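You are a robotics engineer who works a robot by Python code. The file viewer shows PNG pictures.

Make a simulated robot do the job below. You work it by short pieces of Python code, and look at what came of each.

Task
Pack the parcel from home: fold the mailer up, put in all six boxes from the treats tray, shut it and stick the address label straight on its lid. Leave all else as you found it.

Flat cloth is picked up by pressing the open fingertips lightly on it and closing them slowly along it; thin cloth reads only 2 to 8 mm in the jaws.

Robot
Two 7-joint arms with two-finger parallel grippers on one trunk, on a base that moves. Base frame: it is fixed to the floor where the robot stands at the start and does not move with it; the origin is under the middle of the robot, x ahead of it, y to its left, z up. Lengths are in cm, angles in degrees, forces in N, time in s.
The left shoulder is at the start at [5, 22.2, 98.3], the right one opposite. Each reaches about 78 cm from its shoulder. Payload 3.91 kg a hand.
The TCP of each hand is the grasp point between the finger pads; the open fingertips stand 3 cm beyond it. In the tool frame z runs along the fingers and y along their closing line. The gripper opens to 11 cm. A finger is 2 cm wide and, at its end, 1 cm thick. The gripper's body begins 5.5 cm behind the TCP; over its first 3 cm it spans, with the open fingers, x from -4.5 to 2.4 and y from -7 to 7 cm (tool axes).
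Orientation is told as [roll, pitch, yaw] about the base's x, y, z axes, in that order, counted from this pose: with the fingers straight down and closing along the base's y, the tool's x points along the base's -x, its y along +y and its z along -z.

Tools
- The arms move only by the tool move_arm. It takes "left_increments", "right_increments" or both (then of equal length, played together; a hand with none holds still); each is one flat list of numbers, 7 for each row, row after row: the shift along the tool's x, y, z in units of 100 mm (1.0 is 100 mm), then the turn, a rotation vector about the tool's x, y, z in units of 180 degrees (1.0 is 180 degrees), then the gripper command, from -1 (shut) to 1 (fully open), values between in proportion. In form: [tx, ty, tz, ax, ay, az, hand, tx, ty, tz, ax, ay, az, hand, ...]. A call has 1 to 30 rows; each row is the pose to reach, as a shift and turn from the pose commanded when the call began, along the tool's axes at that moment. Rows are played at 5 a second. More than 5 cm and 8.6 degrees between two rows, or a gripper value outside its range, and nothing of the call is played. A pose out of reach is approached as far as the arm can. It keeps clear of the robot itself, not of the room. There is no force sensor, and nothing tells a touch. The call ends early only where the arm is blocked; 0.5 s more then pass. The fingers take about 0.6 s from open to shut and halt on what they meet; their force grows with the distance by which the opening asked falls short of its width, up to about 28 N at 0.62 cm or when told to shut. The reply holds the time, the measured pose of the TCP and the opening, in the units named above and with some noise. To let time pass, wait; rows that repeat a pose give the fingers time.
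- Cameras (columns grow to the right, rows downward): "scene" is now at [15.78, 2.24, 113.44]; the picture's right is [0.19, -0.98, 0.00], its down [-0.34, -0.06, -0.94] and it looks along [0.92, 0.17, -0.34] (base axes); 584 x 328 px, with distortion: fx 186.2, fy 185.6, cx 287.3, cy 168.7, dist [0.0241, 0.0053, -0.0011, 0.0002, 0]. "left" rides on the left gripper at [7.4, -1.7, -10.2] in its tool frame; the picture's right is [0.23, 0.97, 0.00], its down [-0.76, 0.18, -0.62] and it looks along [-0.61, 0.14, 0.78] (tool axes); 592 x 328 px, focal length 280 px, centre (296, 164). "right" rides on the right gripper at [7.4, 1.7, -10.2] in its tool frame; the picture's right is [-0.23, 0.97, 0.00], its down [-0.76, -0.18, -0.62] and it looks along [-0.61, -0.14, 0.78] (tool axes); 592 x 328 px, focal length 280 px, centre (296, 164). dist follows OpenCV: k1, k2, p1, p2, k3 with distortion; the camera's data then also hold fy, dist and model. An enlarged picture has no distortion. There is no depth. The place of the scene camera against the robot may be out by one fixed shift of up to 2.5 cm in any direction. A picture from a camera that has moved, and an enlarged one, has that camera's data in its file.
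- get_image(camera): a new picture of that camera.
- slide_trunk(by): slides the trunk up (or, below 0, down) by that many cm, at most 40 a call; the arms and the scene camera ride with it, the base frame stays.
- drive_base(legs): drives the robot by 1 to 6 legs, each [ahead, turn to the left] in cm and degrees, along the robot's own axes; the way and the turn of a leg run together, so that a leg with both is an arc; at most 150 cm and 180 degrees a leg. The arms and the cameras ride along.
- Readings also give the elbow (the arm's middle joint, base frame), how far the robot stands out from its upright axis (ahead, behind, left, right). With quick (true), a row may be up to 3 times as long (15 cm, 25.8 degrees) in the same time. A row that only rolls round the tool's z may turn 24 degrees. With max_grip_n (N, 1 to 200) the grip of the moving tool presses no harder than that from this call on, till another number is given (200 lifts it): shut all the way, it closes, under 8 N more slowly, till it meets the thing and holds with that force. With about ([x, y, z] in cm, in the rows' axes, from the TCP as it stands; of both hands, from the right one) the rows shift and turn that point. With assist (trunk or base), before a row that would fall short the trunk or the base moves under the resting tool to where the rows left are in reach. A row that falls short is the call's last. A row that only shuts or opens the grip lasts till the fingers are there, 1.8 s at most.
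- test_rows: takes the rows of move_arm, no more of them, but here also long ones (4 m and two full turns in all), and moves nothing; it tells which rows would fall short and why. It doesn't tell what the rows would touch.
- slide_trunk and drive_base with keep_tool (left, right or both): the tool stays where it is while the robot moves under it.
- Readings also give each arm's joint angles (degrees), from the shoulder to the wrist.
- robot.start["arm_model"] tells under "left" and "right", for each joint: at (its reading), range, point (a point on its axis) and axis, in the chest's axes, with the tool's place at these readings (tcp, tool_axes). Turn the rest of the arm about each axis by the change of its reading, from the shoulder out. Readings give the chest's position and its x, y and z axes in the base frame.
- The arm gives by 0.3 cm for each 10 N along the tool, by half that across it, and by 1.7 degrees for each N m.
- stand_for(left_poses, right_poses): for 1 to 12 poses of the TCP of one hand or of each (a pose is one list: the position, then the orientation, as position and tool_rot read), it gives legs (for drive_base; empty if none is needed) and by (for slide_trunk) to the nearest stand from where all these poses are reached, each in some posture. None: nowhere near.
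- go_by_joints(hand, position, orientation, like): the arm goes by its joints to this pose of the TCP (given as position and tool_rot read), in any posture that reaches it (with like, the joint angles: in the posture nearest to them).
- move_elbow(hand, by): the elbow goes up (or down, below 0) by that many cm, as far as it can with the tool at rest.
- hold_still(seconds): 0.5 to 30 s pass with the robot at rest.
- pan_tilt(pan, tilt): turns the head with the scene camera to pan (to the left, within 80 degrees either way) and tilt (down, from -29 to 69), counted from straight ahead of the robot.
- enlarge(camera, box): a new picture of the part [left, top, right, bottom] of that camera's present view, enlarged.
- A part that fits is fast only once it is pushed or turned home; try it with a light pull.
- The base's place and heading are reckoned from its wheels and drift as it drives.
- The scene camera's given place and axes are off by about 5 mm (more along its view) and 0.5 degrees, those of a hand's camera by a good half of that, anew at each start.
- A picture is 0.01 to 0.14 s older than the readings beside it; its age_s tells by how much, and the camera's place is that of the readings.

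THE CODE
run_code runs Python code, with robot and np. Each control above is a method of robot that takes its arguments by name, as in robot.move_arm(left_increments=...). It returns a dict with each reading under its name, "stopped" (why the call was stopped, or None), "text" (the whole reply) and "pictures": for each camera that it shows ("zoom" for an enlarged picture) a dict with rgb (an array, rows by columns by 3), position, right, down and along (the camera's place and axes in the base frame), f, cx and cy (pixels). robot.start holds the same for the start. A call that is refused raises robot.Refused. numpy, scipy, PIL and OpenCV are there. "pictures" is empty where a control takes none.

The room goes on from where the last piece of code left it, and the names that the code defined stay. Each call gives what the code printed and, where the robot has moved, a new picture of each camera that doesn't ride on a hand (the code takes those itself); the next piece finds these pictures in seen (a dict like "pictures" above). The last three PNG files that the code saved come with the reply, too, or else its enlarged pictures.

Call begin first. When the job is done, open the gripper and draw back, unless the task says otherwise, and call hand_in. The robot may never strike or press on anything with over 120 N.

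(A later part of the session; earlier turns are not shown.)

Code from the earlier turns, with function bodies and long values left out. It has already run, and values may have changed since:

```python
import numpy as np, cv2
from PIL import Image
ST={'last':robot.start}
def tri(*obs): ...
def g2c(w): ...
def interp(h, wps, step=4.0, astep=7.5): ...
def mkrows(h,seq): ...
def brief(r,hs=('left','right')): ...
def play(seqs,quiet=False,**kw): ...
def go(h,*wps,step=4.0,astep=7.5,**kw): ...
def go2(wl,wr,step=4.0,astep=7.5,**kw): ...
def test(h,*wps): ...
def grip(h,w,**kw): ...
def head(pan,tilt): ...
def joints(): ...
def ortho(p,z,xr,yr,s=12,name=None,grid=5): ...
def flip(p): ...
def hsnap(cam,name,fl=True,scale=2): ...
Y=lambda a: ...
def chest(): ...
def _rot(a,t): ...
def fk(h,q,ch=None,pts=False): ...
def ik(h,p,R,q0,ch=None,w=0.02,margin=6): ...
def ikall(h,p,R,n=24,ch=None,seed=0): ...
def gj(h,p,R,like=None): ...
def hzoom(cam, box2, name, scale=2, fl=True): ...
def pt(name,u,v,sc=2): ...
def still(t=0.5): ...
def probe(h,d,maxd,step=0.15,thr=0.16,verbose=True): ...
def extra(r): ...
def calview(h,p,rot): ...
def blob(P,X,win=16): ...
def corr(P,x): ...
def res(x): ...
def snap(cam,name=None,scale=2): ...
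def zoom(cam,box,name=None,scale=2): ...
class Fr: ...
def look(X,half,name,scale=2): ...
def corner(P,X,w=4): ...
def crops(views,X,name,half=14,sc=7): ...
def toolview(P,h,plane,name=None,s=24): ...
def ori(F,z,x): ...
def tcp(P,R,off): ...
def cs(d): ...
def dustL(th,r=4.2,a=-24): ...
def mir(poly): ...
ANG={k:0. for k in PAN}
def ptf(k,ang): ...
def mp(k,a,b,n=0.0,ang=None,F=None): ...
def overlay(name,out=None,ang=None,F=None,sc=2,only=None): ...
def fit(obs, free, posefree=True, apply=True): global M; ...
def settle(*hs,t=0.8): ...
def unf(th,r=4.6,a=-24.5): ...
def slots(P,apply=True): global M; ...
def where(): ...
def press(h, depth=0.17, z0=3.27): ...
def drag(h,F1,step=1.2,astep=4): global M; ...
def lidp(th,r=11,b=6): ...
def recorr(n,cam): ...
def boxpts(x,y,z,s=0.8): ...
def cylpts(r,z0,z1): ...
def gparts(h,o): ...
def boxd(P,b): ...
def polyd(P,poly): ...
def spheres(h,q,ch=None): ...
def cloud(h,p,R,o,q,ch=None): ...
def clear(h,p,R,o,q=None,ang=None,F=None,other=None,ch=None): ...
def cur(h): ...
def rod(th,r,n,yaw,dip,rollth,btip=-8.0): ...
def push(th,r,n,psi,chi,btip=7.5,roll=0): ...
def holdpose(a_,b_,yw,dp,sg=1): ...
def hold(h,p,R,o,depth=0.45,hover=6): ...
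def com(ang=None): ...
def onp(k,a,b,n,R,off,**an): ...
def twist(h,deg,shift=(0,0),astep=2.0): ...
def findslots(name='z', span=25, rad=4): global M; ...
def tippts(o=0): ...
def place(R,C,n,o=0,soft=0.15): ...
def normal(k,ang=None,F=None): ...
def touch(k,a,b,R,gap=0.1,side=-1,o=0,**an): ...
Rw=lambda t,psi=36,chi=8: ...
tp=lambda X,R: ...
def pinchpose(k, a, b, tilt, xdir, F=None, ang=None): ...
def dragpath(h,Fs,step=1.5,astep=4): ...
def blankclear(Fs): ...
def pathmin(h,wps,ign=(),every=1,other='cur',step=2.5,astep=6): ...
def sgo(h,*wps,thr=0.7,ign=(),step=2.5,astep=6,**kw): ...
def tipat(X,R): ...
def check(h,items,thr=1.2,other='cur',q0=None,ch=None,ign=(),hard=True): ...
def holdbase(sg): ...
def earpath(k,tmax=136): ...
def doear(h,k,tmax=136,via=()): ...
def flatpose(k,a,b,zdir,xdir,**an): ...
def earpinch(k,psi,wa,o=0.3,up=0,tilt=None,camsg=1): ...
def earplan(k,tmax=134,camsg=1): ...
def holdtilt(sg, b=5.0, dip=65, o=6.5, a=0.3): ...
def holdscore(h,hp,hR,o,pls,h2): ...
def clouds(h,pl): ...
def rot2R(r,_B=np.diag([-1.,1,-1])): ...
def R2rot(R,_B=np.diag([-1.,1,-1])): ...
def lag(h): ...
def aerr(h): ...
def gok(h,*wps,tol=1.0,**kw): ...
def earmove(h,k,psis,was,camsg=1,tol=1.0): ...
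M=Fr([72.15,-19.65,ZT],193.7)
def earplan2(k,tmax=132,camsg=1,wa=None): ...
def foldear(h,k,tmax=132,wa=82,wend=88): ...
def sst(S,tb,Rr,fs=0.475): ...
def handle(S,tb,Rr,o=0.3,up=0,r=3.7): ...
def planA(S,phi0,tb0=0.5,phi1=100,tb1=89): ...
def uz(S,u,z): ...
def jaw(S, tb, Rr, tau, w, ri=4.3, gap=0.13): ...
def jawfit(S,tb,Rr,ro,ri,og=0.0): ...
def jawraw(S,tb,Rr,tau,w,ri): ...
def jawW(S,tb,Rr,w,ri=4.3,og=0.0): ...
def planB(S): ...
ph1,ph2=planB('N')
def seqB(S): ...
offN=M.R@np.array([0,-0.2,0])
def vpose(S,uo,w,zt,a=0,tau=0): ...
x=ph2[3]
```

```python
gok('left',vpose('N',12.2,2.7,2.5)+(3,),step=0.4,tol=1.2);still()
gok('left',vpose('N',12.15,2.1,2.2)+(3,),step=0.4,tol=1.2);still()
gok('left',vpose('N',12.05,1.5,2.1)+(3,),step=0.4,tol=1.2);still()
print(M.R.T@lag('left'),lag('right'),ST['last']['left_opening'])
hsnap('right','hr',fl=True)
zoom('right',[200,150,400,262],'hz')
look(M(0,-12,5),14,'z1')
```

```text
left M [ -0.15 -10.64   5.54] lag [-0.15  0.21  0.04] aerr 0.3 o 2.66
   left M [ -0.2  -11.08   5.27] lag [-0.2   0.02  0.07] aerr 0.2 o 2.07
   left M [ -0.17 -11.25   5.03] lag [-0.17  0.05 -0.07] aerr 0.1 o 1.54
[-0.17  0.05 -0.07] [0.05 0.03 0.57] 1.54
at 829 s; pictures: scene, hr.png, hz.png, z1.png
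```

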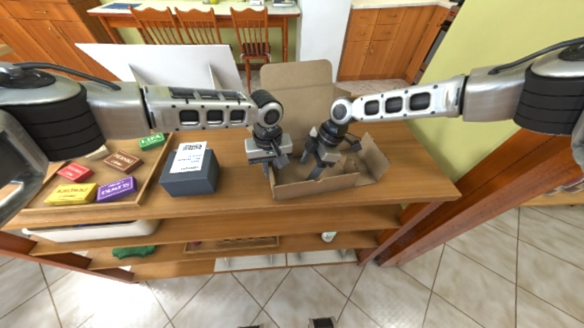

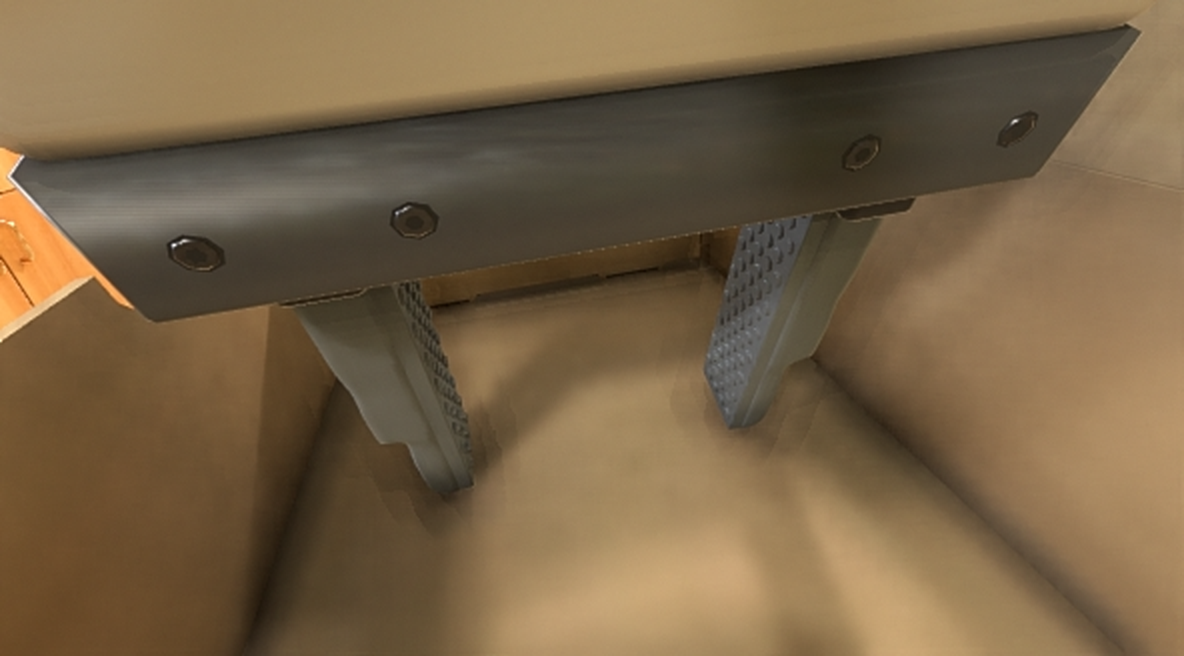

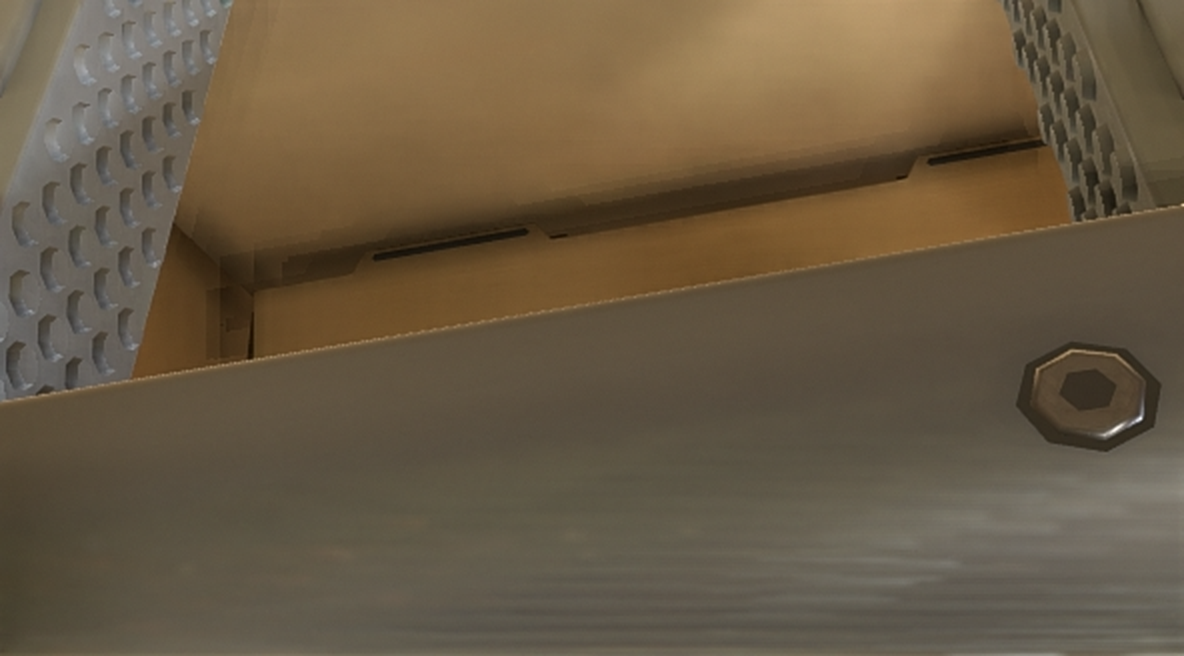

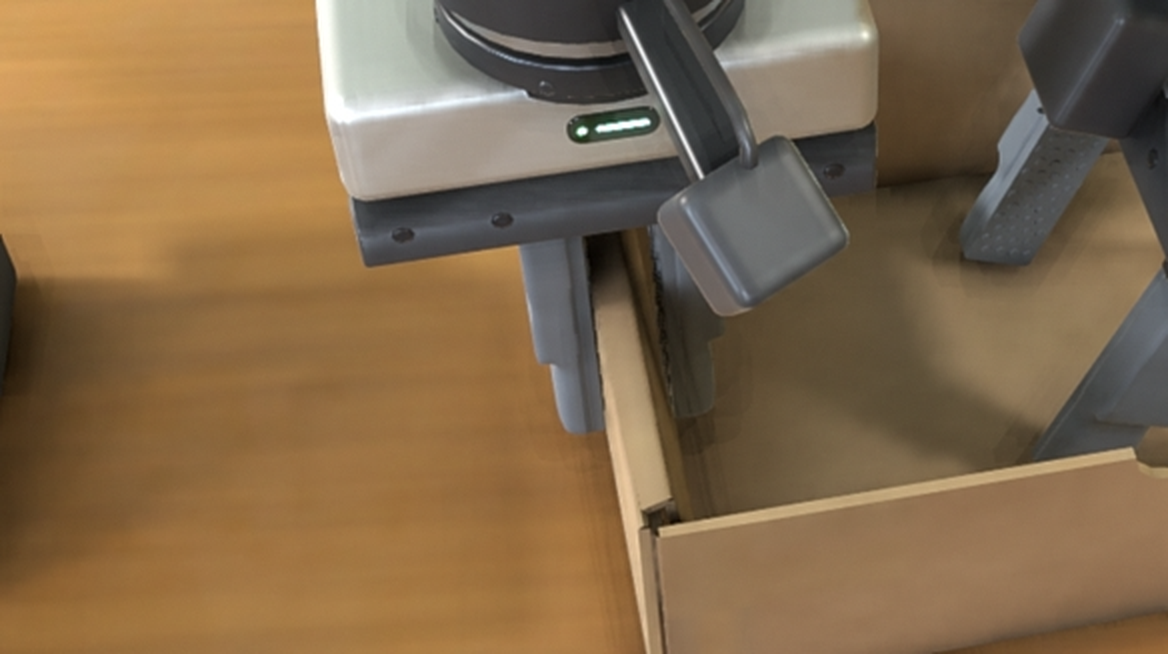

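```python
v=vpose('N',11.95,0.95,2.05)
gok('left',(v[0],v[1],g2c(1.1),3),step=0.4);still()
zoom('right',[200,150,400,262],'hz0')
gok('left',(v[0],v[1],-1),max_grip_n=12);still(1.0)
print(M.R.T@lag('left'),lag('right'),ST['last']['left_opening'])
zoom('right',[200,150,400,262],'hz')
look(M(0,-12,5),14,'z1')
```

```text
left M [ -0.23 -11.28   4.95] lag [-0.23  0.2  -0.1 ] aerr 0.3 o 1.08
   left M [ -0.07 -11.31   4.98] lag [-0.07  0.16 -0.07] aerr 0.2 o 0.92
[-0.07  0.16 -0.07] [ 0.07 -0.    0.57] 0.91
at 833 s; pictures: scene, hz0.png, hz.png, z1.png
```

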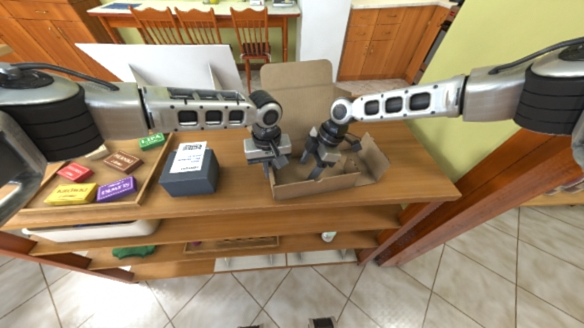

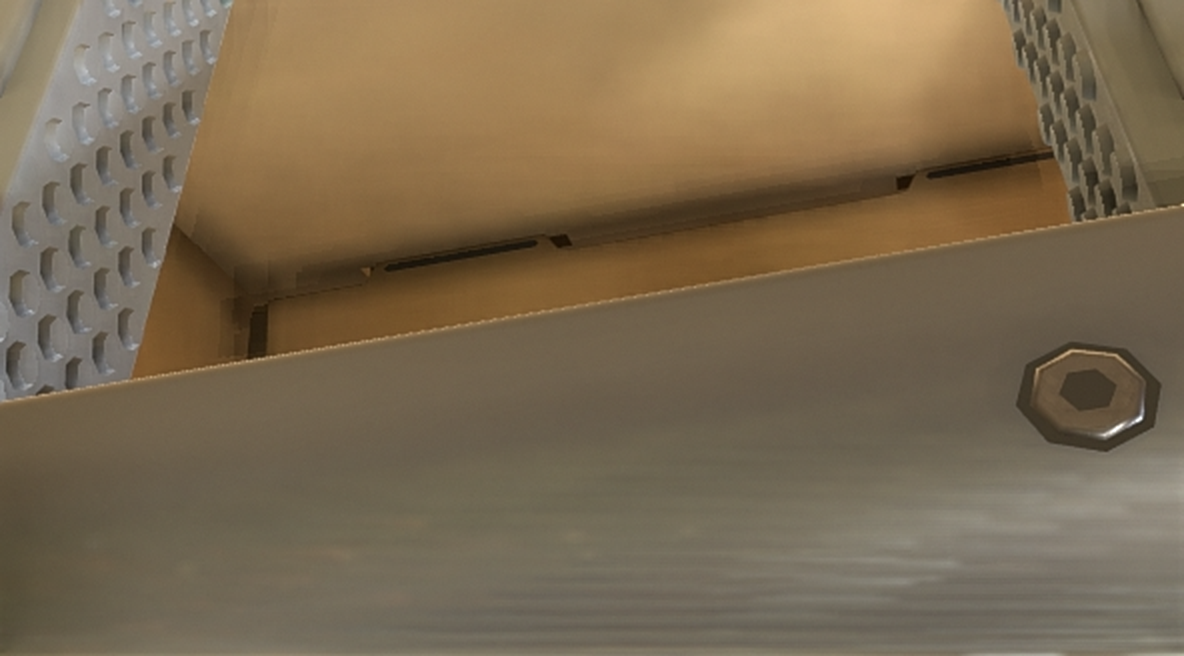

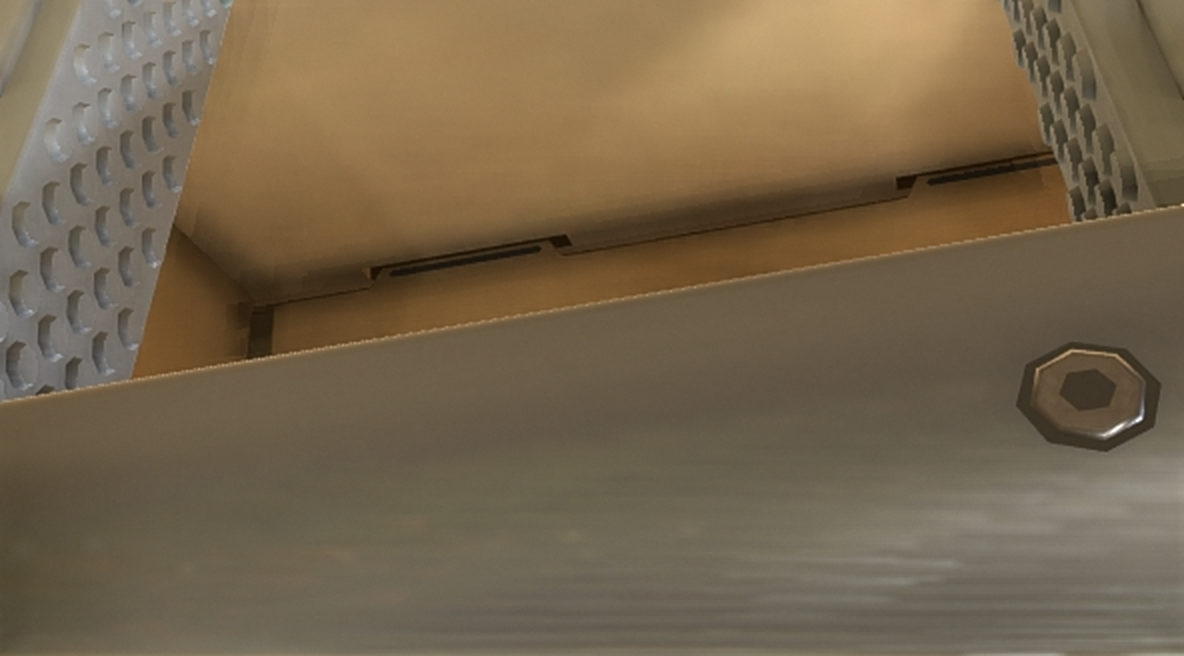

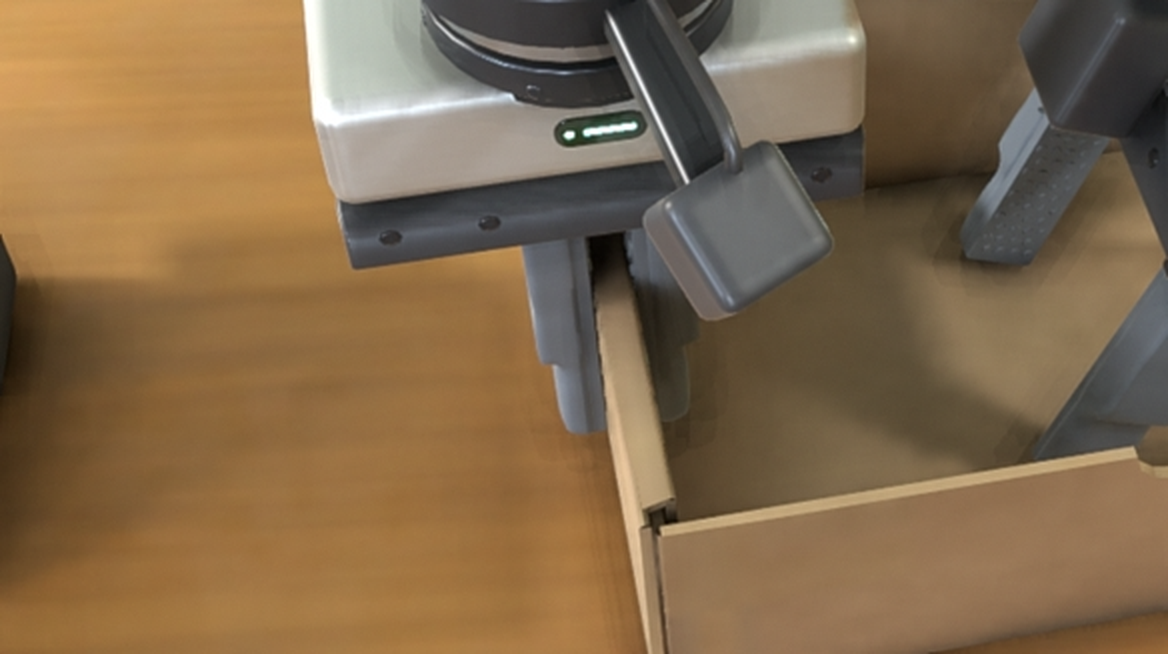

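```python
gok('left',(v[0],v[1],-1,3),max_grip_n=28);still(0.6);print(ST['last']['left_opening'])
zoom('right',[200,150,400,262],'hz0')
v2=vpose('N',12.1,1.7,2.05)
gok('left',(v2[0],v2[1],g2c(1.7),3),max_grip_n=200);still(0.8)
zoom('right',[200,150,400,262],'hz')
look(M(0,-12,5),14,'z1')
```

```text
left M [ -0.07 -11.31   4.98] lag [-0.07  0.16 -0.07] aerr 0.2 o 0.91
0.91
   left M [ -0.23 -11.07   5.03] lag [-0.23  0.18 -0.02] aerr 0.1 o 1.76
at 836 s; pictures: scene, hz0.png, hz.png, z1.png
```

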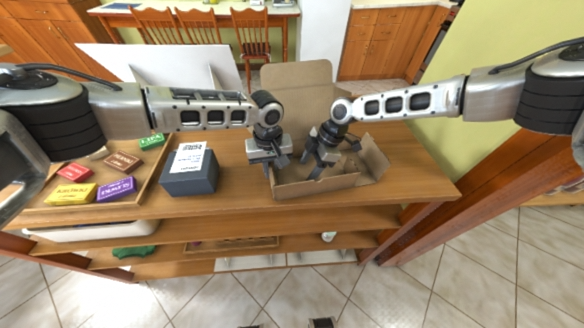

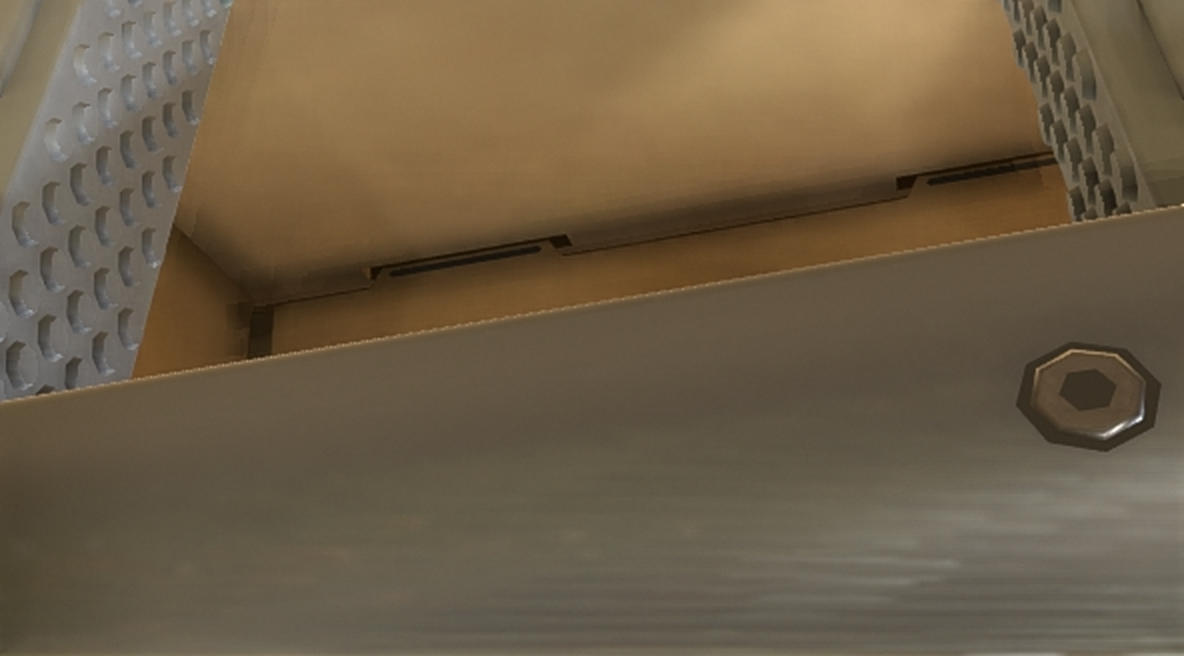

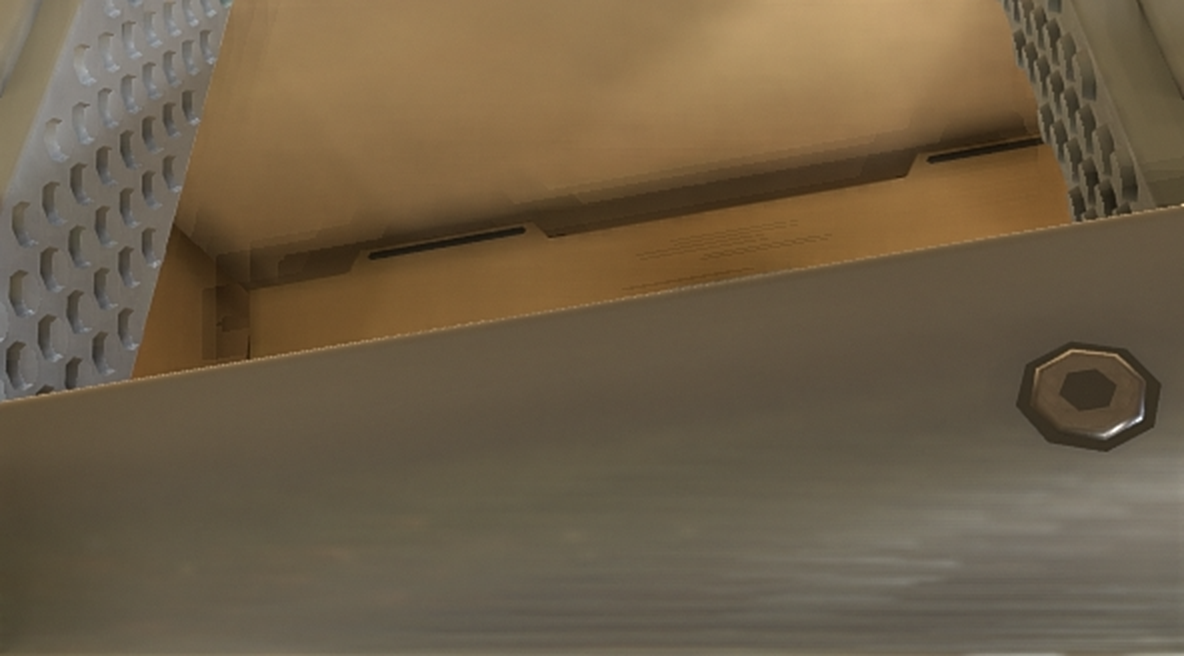

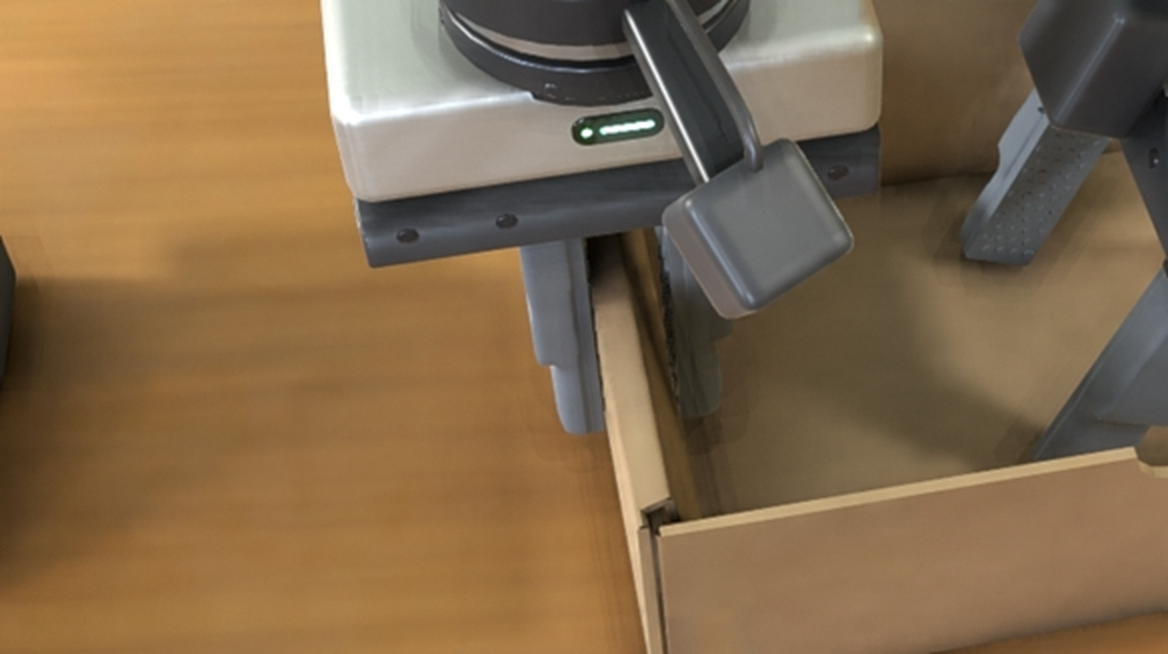

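```python
v=vpose('N',11.95,0.95,2.6)
gok('left',vpose('N',12.2,1.7,2.6)[:2]+(None,3));still()
gok('left',(v[0],v[1],g2c(1.2),3));still()
gok('left',(v[0],v[1],-1),max_grip_n=18);still(0.6)
ims=[]
def tabview(cam,box): 
    P=zoom(cam,box);return P['rgb']
ims.append(tabview('right',[240,180,340,208]))
for dz in (0.4,0.8,1.2):
    gok('left',(v[0]-[0,0,dz],v[1],None,3),tol=1.6);still()
    print(dz,M.R.T@lag('left'),ST['last']['left_opening'])
    ims.append(tabview('right',[240,180,340,208]))
print([i.shape for i in ims])
Image.fromarray(np.vstack([i[::-1,::-1] for i in ims])).save('tabs.png')
look(M(0,-12,5),14,'z1')
```

```text
left M [ -0.06 -11.06   5.6 ] lag [-0.06  0.29  0.  ] aerr 0.1 o 1.76
   left M [ -0.02 -11.34   5.67] lag [-0.02  0.14  0.07] aerr 0.3 o 1.04
   left M [  0.02 -11.4    5.64] lag [0.02 0.08 0.04] aerr 0.2 o 0.9
   left M [  0.02 -11.39   5.64] lag [0.02 0.09 0.44] aerr 0.3 o 0.87
0.4 [0.02 0.09 0.44] 0.87
   left M [  0.01 -11.39   5.64] lag [0.01 0.09 0.84] aerr 0.3 o 0.87
0.8 [0.01 0.09 0.84] 0.87
   left M [  0.01 -11.39   5.63] lag [0.01 0.09 1.23] aerr 0.3 o 0.88
1.2 [0.01 0.1  1.2 ] 0.88
[(328, 592, 3), (328, 592, 3), (328, 592, 3), (328, 592, 3)]
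at 845 s; pictures: scene, tabs.png, z1.png
```

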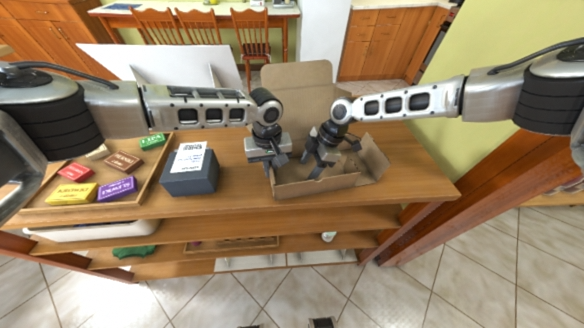

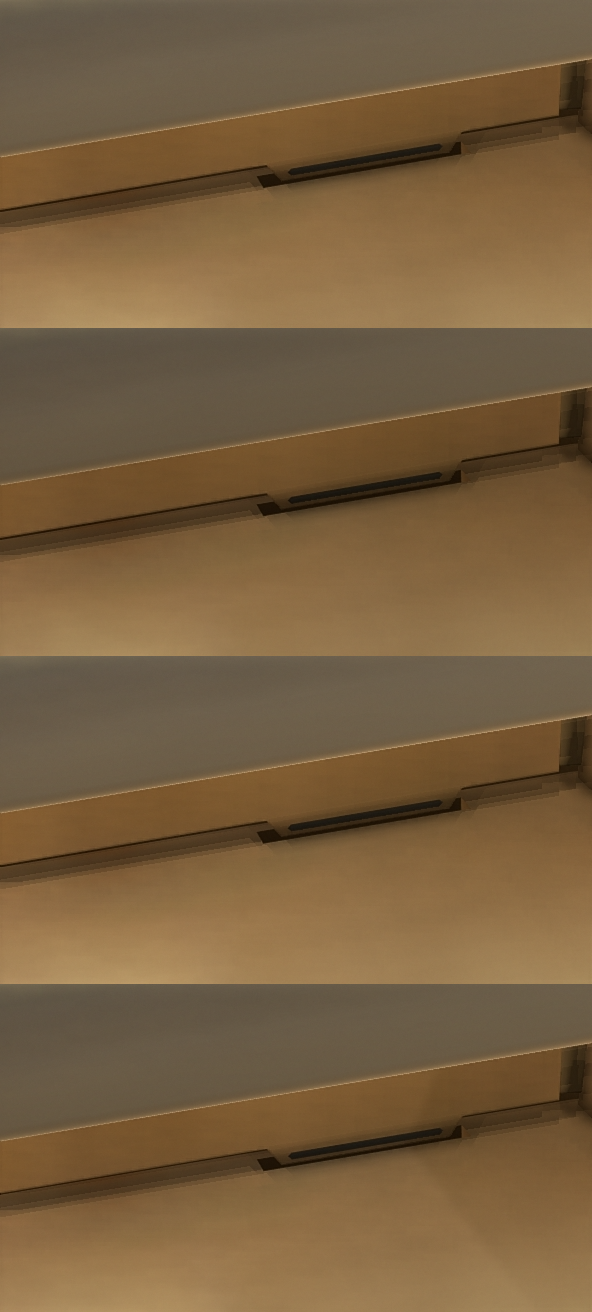

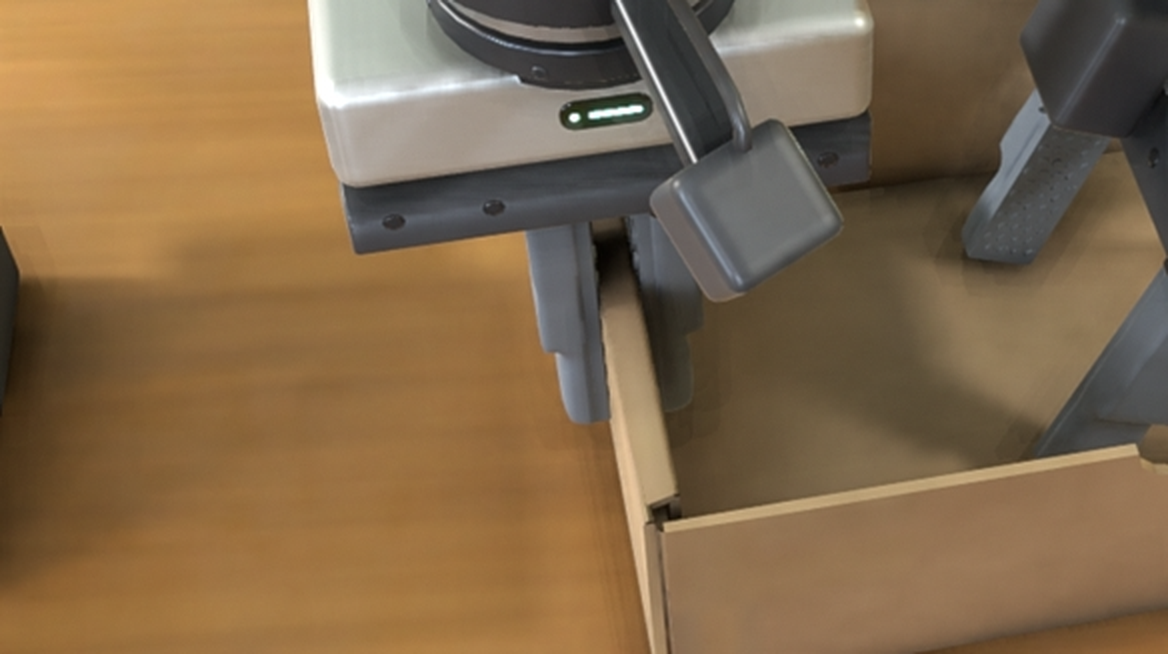

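```python
gok('left',(v[0],v[1],None,4));still()
def tpose(S,uc,zt,a,t):
    sg=1 if S=='P' else -1;c,s=cs(t);Rm=ori(M,[-s,0,-c],[1,0,0])
    return tcp(M(a,sg*uc,zt),Rm,[0,0,3]),Rm
ANG.update(sst('N',90,180,0.4));ANG['back']=82
its=[tpose('N',11.35,3.0,a,t)+(1.4,) for a,t in [(0,0),(-1,12),(-2,24),(-3,35)]]+[tpose('N',11.45,1.8,-3,35)+(1.0,)]
check('left',its,thr=1.5)
gok('left',vpose('N',12.1,1.5,2.6)+(3,),max_grip_n=200);still()
gok('left',*[x[:2] for x in its[:4]],step=0.6,astep=3);still()
print(M.R.T@lag('left'),lag('right'))
look(M(0,-12,5),18,'z1');overlay('z1')
```

```text
left M [  0.   -11.38   5.6 ] lag [0.   0.09 0.  ] aerr 0.2 o 0.86
0  [  86   11 -104   76   90  -74   72] {'fing-efN': 0.4, 'fing-ebN': 0.4, 'fing-soN': 0.1, 'fing-spN': 0.2, 'fing-siN': 0.4}
1  [  88   12 -108   85   77  -70   84] {'fing-efN': 0.4, 'fing-ebN': 0.4, 'fing-soN': 0.1, 'fing-spN': 0.2, 'fing-siN': 0.4}
2  [  88   12 -111   92   62  -69   96] {'fing-efN': 0.5, 'fing-ebN': 0.4, 'fing-soN': 0.1, 'fing-spN': 0.2, 'fing-siN': 0.4}
3  [  88   11 -115   96   48  -71  107] {'fing-efN': 0.7, 'fing-ebN': 0.4, 'fing-soN': 0.1, 'fing-spN': 0.2, 'fing-siN': 0.4, 'body-soN': 1.1, 'body-spN': 0.9, 'body-siN': 0.9}
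4  [  86   11 -116   95   46  -71  107] {'fing-table': 1.2, 'fing-base': 1.0, 'fing-efN': 0.4, 'fing-ebN': 0.3, 'fing-soN': 0.0, 'fing-spN': 0.1, 'fing-siN': 0.1, 'body-efN': 0.6, 'body-soN': -0.1, 'body-spN': -0.1, 'body-siN': 0.0}
   left M [ -0.16 -11.23   5.55] lag [-0.16  0.12 -0.05] aerr 0.1 o 1.49
   left M [ -1.38 -11.19   5.4 ] lag [-0.1   0.16 -0.06] aerr 0.2 o 1.5
[-0.1   0.17 -0.07] [-0.03 -0.17  0.61]
at 852 s; pictures: scene, z1.png, z1_o.png
```

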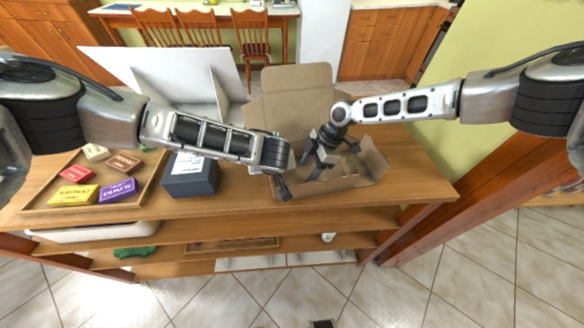

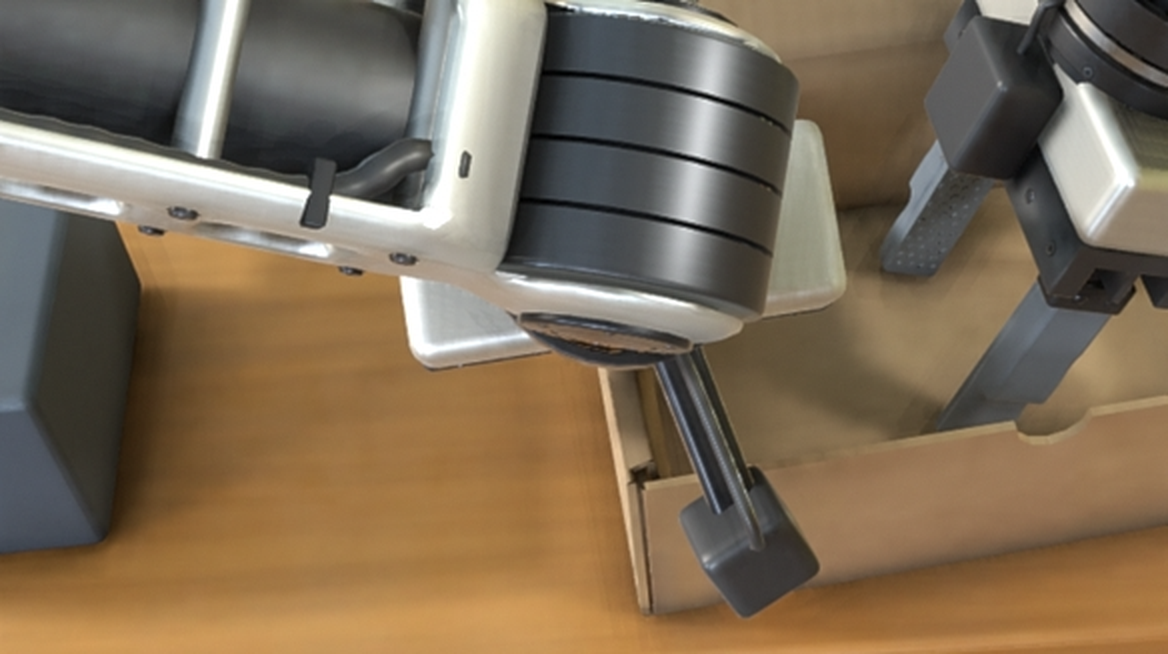

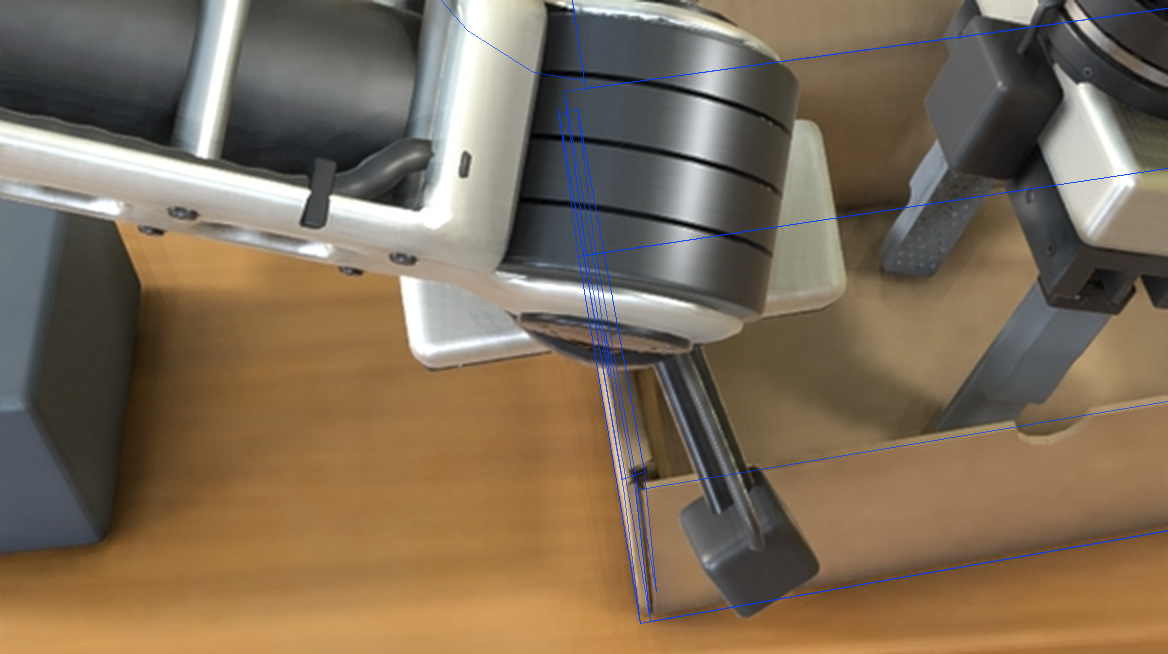

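```python
gok('left',tpose('N',11.45,2.5,-3,35)+(None,3));still()
gok('left',tpose('N',11.5,2.3,-3,35)+(g2c(1.08),3));still()
ims=[tabview('right',[240,180,340,208])]
for zt in (1.9,1.5,1.1):
    gok('left',tpose('N',11.5,zt,-3,35)+(None,3),tol=1.4);still()
    print(zt,M.R.T@lag('left'),ST['last']['left_opening'])
    ims.append(tabview('right',[240,180,340,208]))
Image.fromarray(np.vstack([i[::-1,::-1][60:260] for i in ims])).resize((1184,1600)).save('tabs.png')
hsnap('left','hl',fl=False)
```

```text
left M [ -1.47 -11.34   4.72] lag [-0.19  0.11 -0.24] aerr 0.1 o 1.49
   left M [ -1.32 -11.43   4.67] lag [-0.04  0.07 -0.09] aerr 0.2 o 1.08
   left M [ -1.22 -11.5    4.47] lag [0.06 0.   0.11] aerr 0.2 o 1.07
1.9 [0.06 0.01 0.09] 1.07
   left M [ -1.28 -11.42   4.3 ] lag [-0.    0.08  0.34] aerr 0.4 o 1.07
1.5 [-0.    0.08  0.33] 1.05
   left M [ -1.31 -11.37   4.12] lag [-0.03  0.13  0.56] aerr 0.5 o 1.1
1.1 [-0.03  0.13  0.55] 1.1
at 860 s; pictures: scene, tabs.png, hl.png
```

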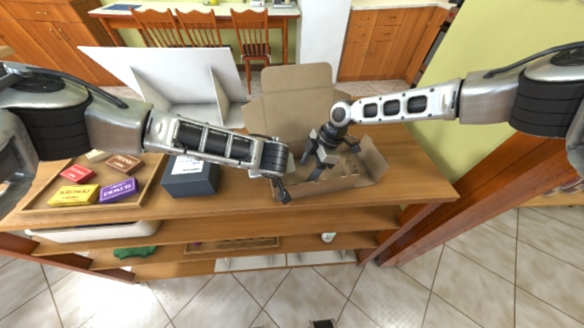

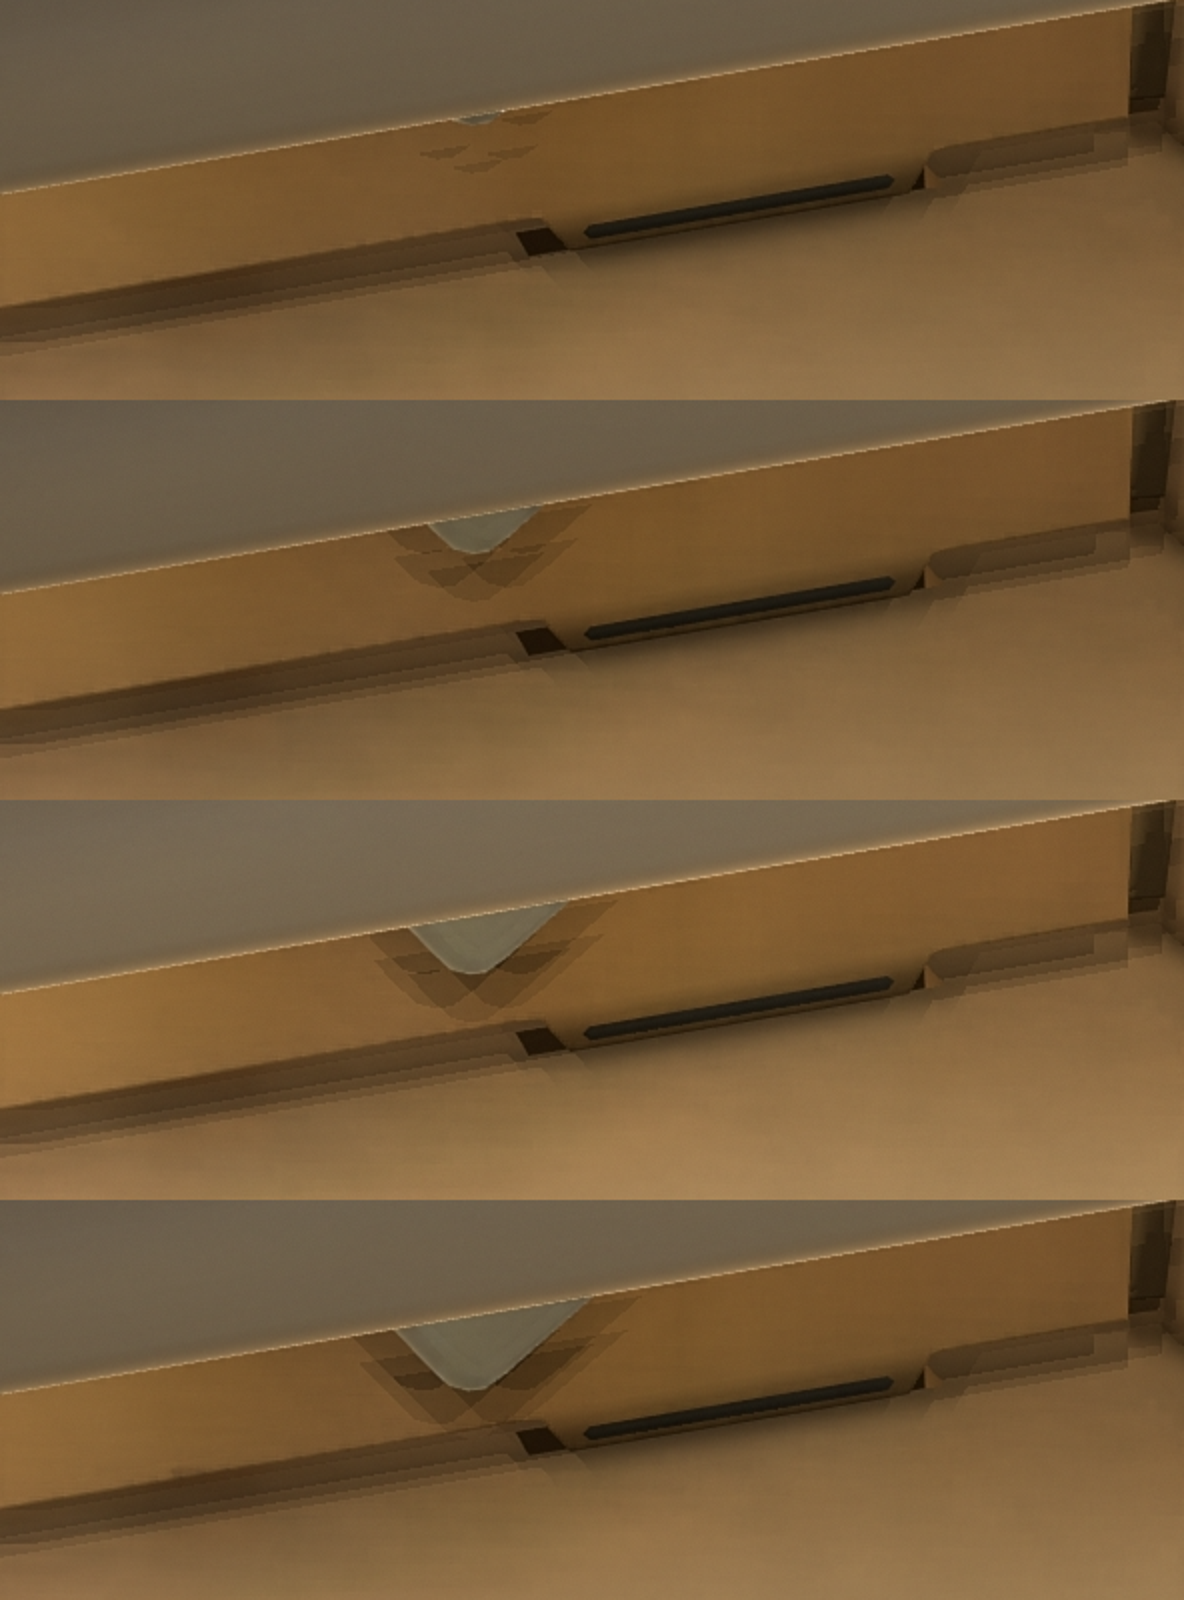

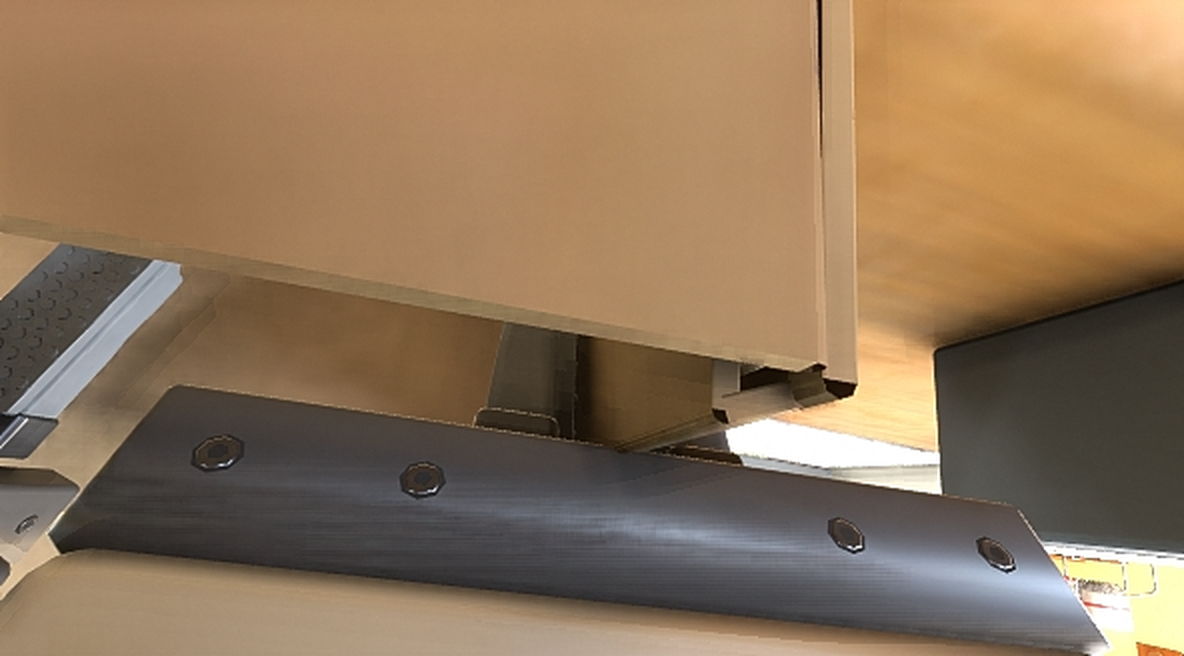

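```python
ims=[tabview('right',[240,180,340,208])]
gok('left',(None,None,-1),max_grip_n=14,tol=1.4);still(0.8)
print(M.R.T@lag('left'),ST['last']['left_opening'])
ims.append(tabview('right',[240,180,340,208]))
gok('left',tpose('N',11.5,0.8,-3,35)+(None,3),tol=1.4);still()
print(M.R.T@lag('left'),ST['last']['left_opening'])
ims.append(tabview('right',[240,180,340,208]))
Image.fromarray(np.vstack([i[::-1,::-1][60:260] for i in ims])).resize((1184,1200)).save('tabs.png')
zoom('left',[280,150,460,250],'hl')
```

```text
left M [ -1.32 -11.39   4.11] lag [-0.04  0.11  0.55] aerr 0.5 o 0.97
[0.02 0.1  0.69] 0.9
   left M [ -1.25 -11.39   4.24] lag [0.03 0.11 0.98] aerr 0.6 o 0.89
[0.03 0.11 0.98] 0.89
at 863 s; pictures: scene, tabs.png, hl.png
```

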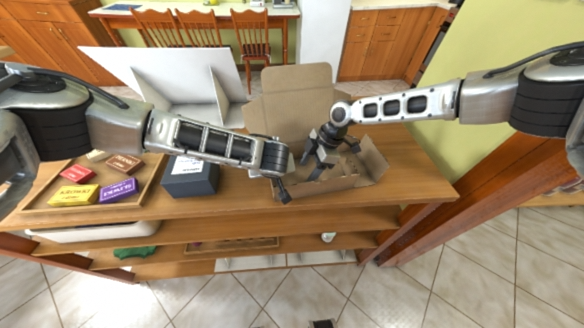

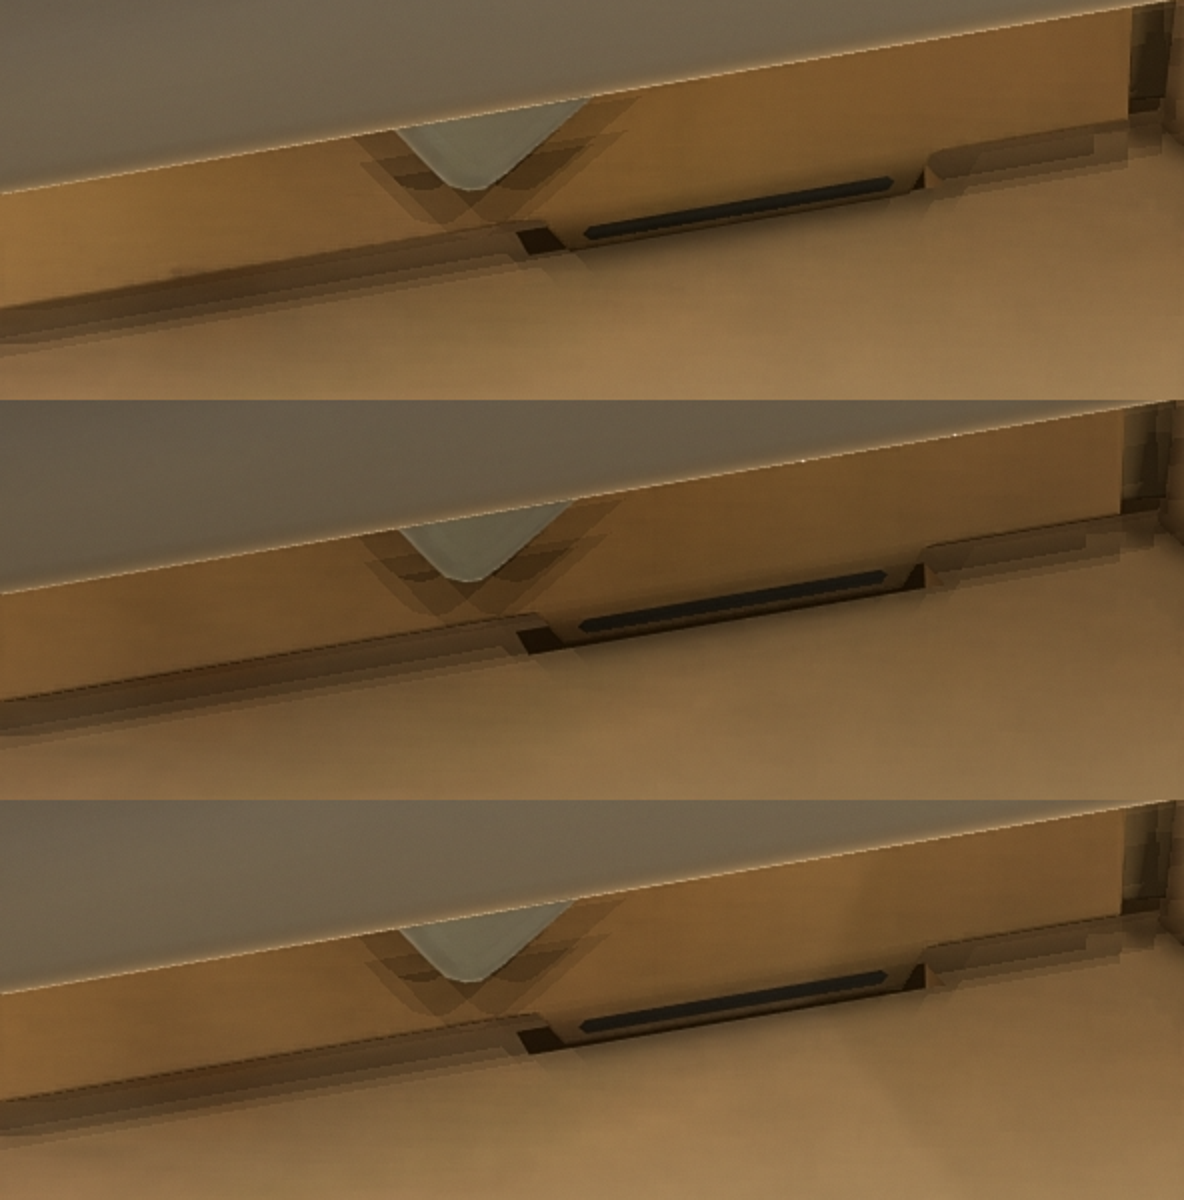

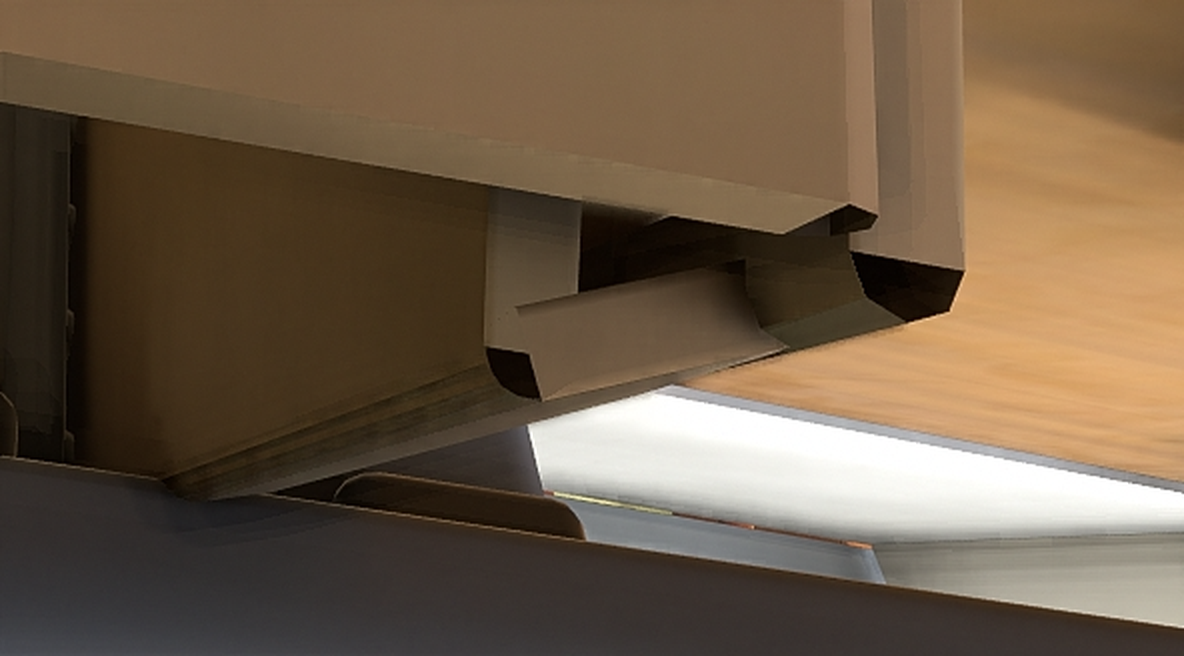

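```python
gok('left',tpose('N',11.5,1.8,-3,35)+(None,4),tol=1.4);still()
gok('left',tpose('N',11.7,2.0,-3,35)+(g2c(1.35),3),max_grip_n=200);still()
ims=[tabview('right',[240,180,340,208])]
print(M.R.T@lag('left'),ST['last']['left_opening'],M.R.T@lag('right'))
gok('left',tpose('N',11.85,2.0,-3,35)+(None,3));still()
ims.append(tabview('right',[240,180,340,208]))
print(M.R.T@lag('left'),ST['last']['left_opening'],M.R.T@lag('right'))
Image.fromarray(np.vstack([i[::-1,::-1][60:260] for i in ims])).resize((1184,800)).save('tabs.png')
zoom('left',[280,150,460,250],'hl')
look(M(-8,-8,6),12,'z1');overlay('z1')
import os; Image.open('hl.png').save('hl.png');Image.open('tabs.png').save('tabs.png')
```

```text
left M [ -1.25 -11.4    4.25] lag [ 0.02  0.1  -0.01] aerr 0.6 o 0.89
   left M [ -1.34 -11.61   4.45] lag [-0.06  0.09 -0.01] aerr 0.2 o 1.35
[-0.06  0.06 -0.01] 1.34 [0.08 0.16 0.61]
   left M [ -1.4  -11.62   4.37] lag [-0.12  0.23 -0.09] aerr 0.2 o 1.35
[-0.12  0.23 -0.09] 1.35 [0.08 0.16 0.61]
at 868 s; pictures: scene, z1_o.png, hl.png, tabs.png
```

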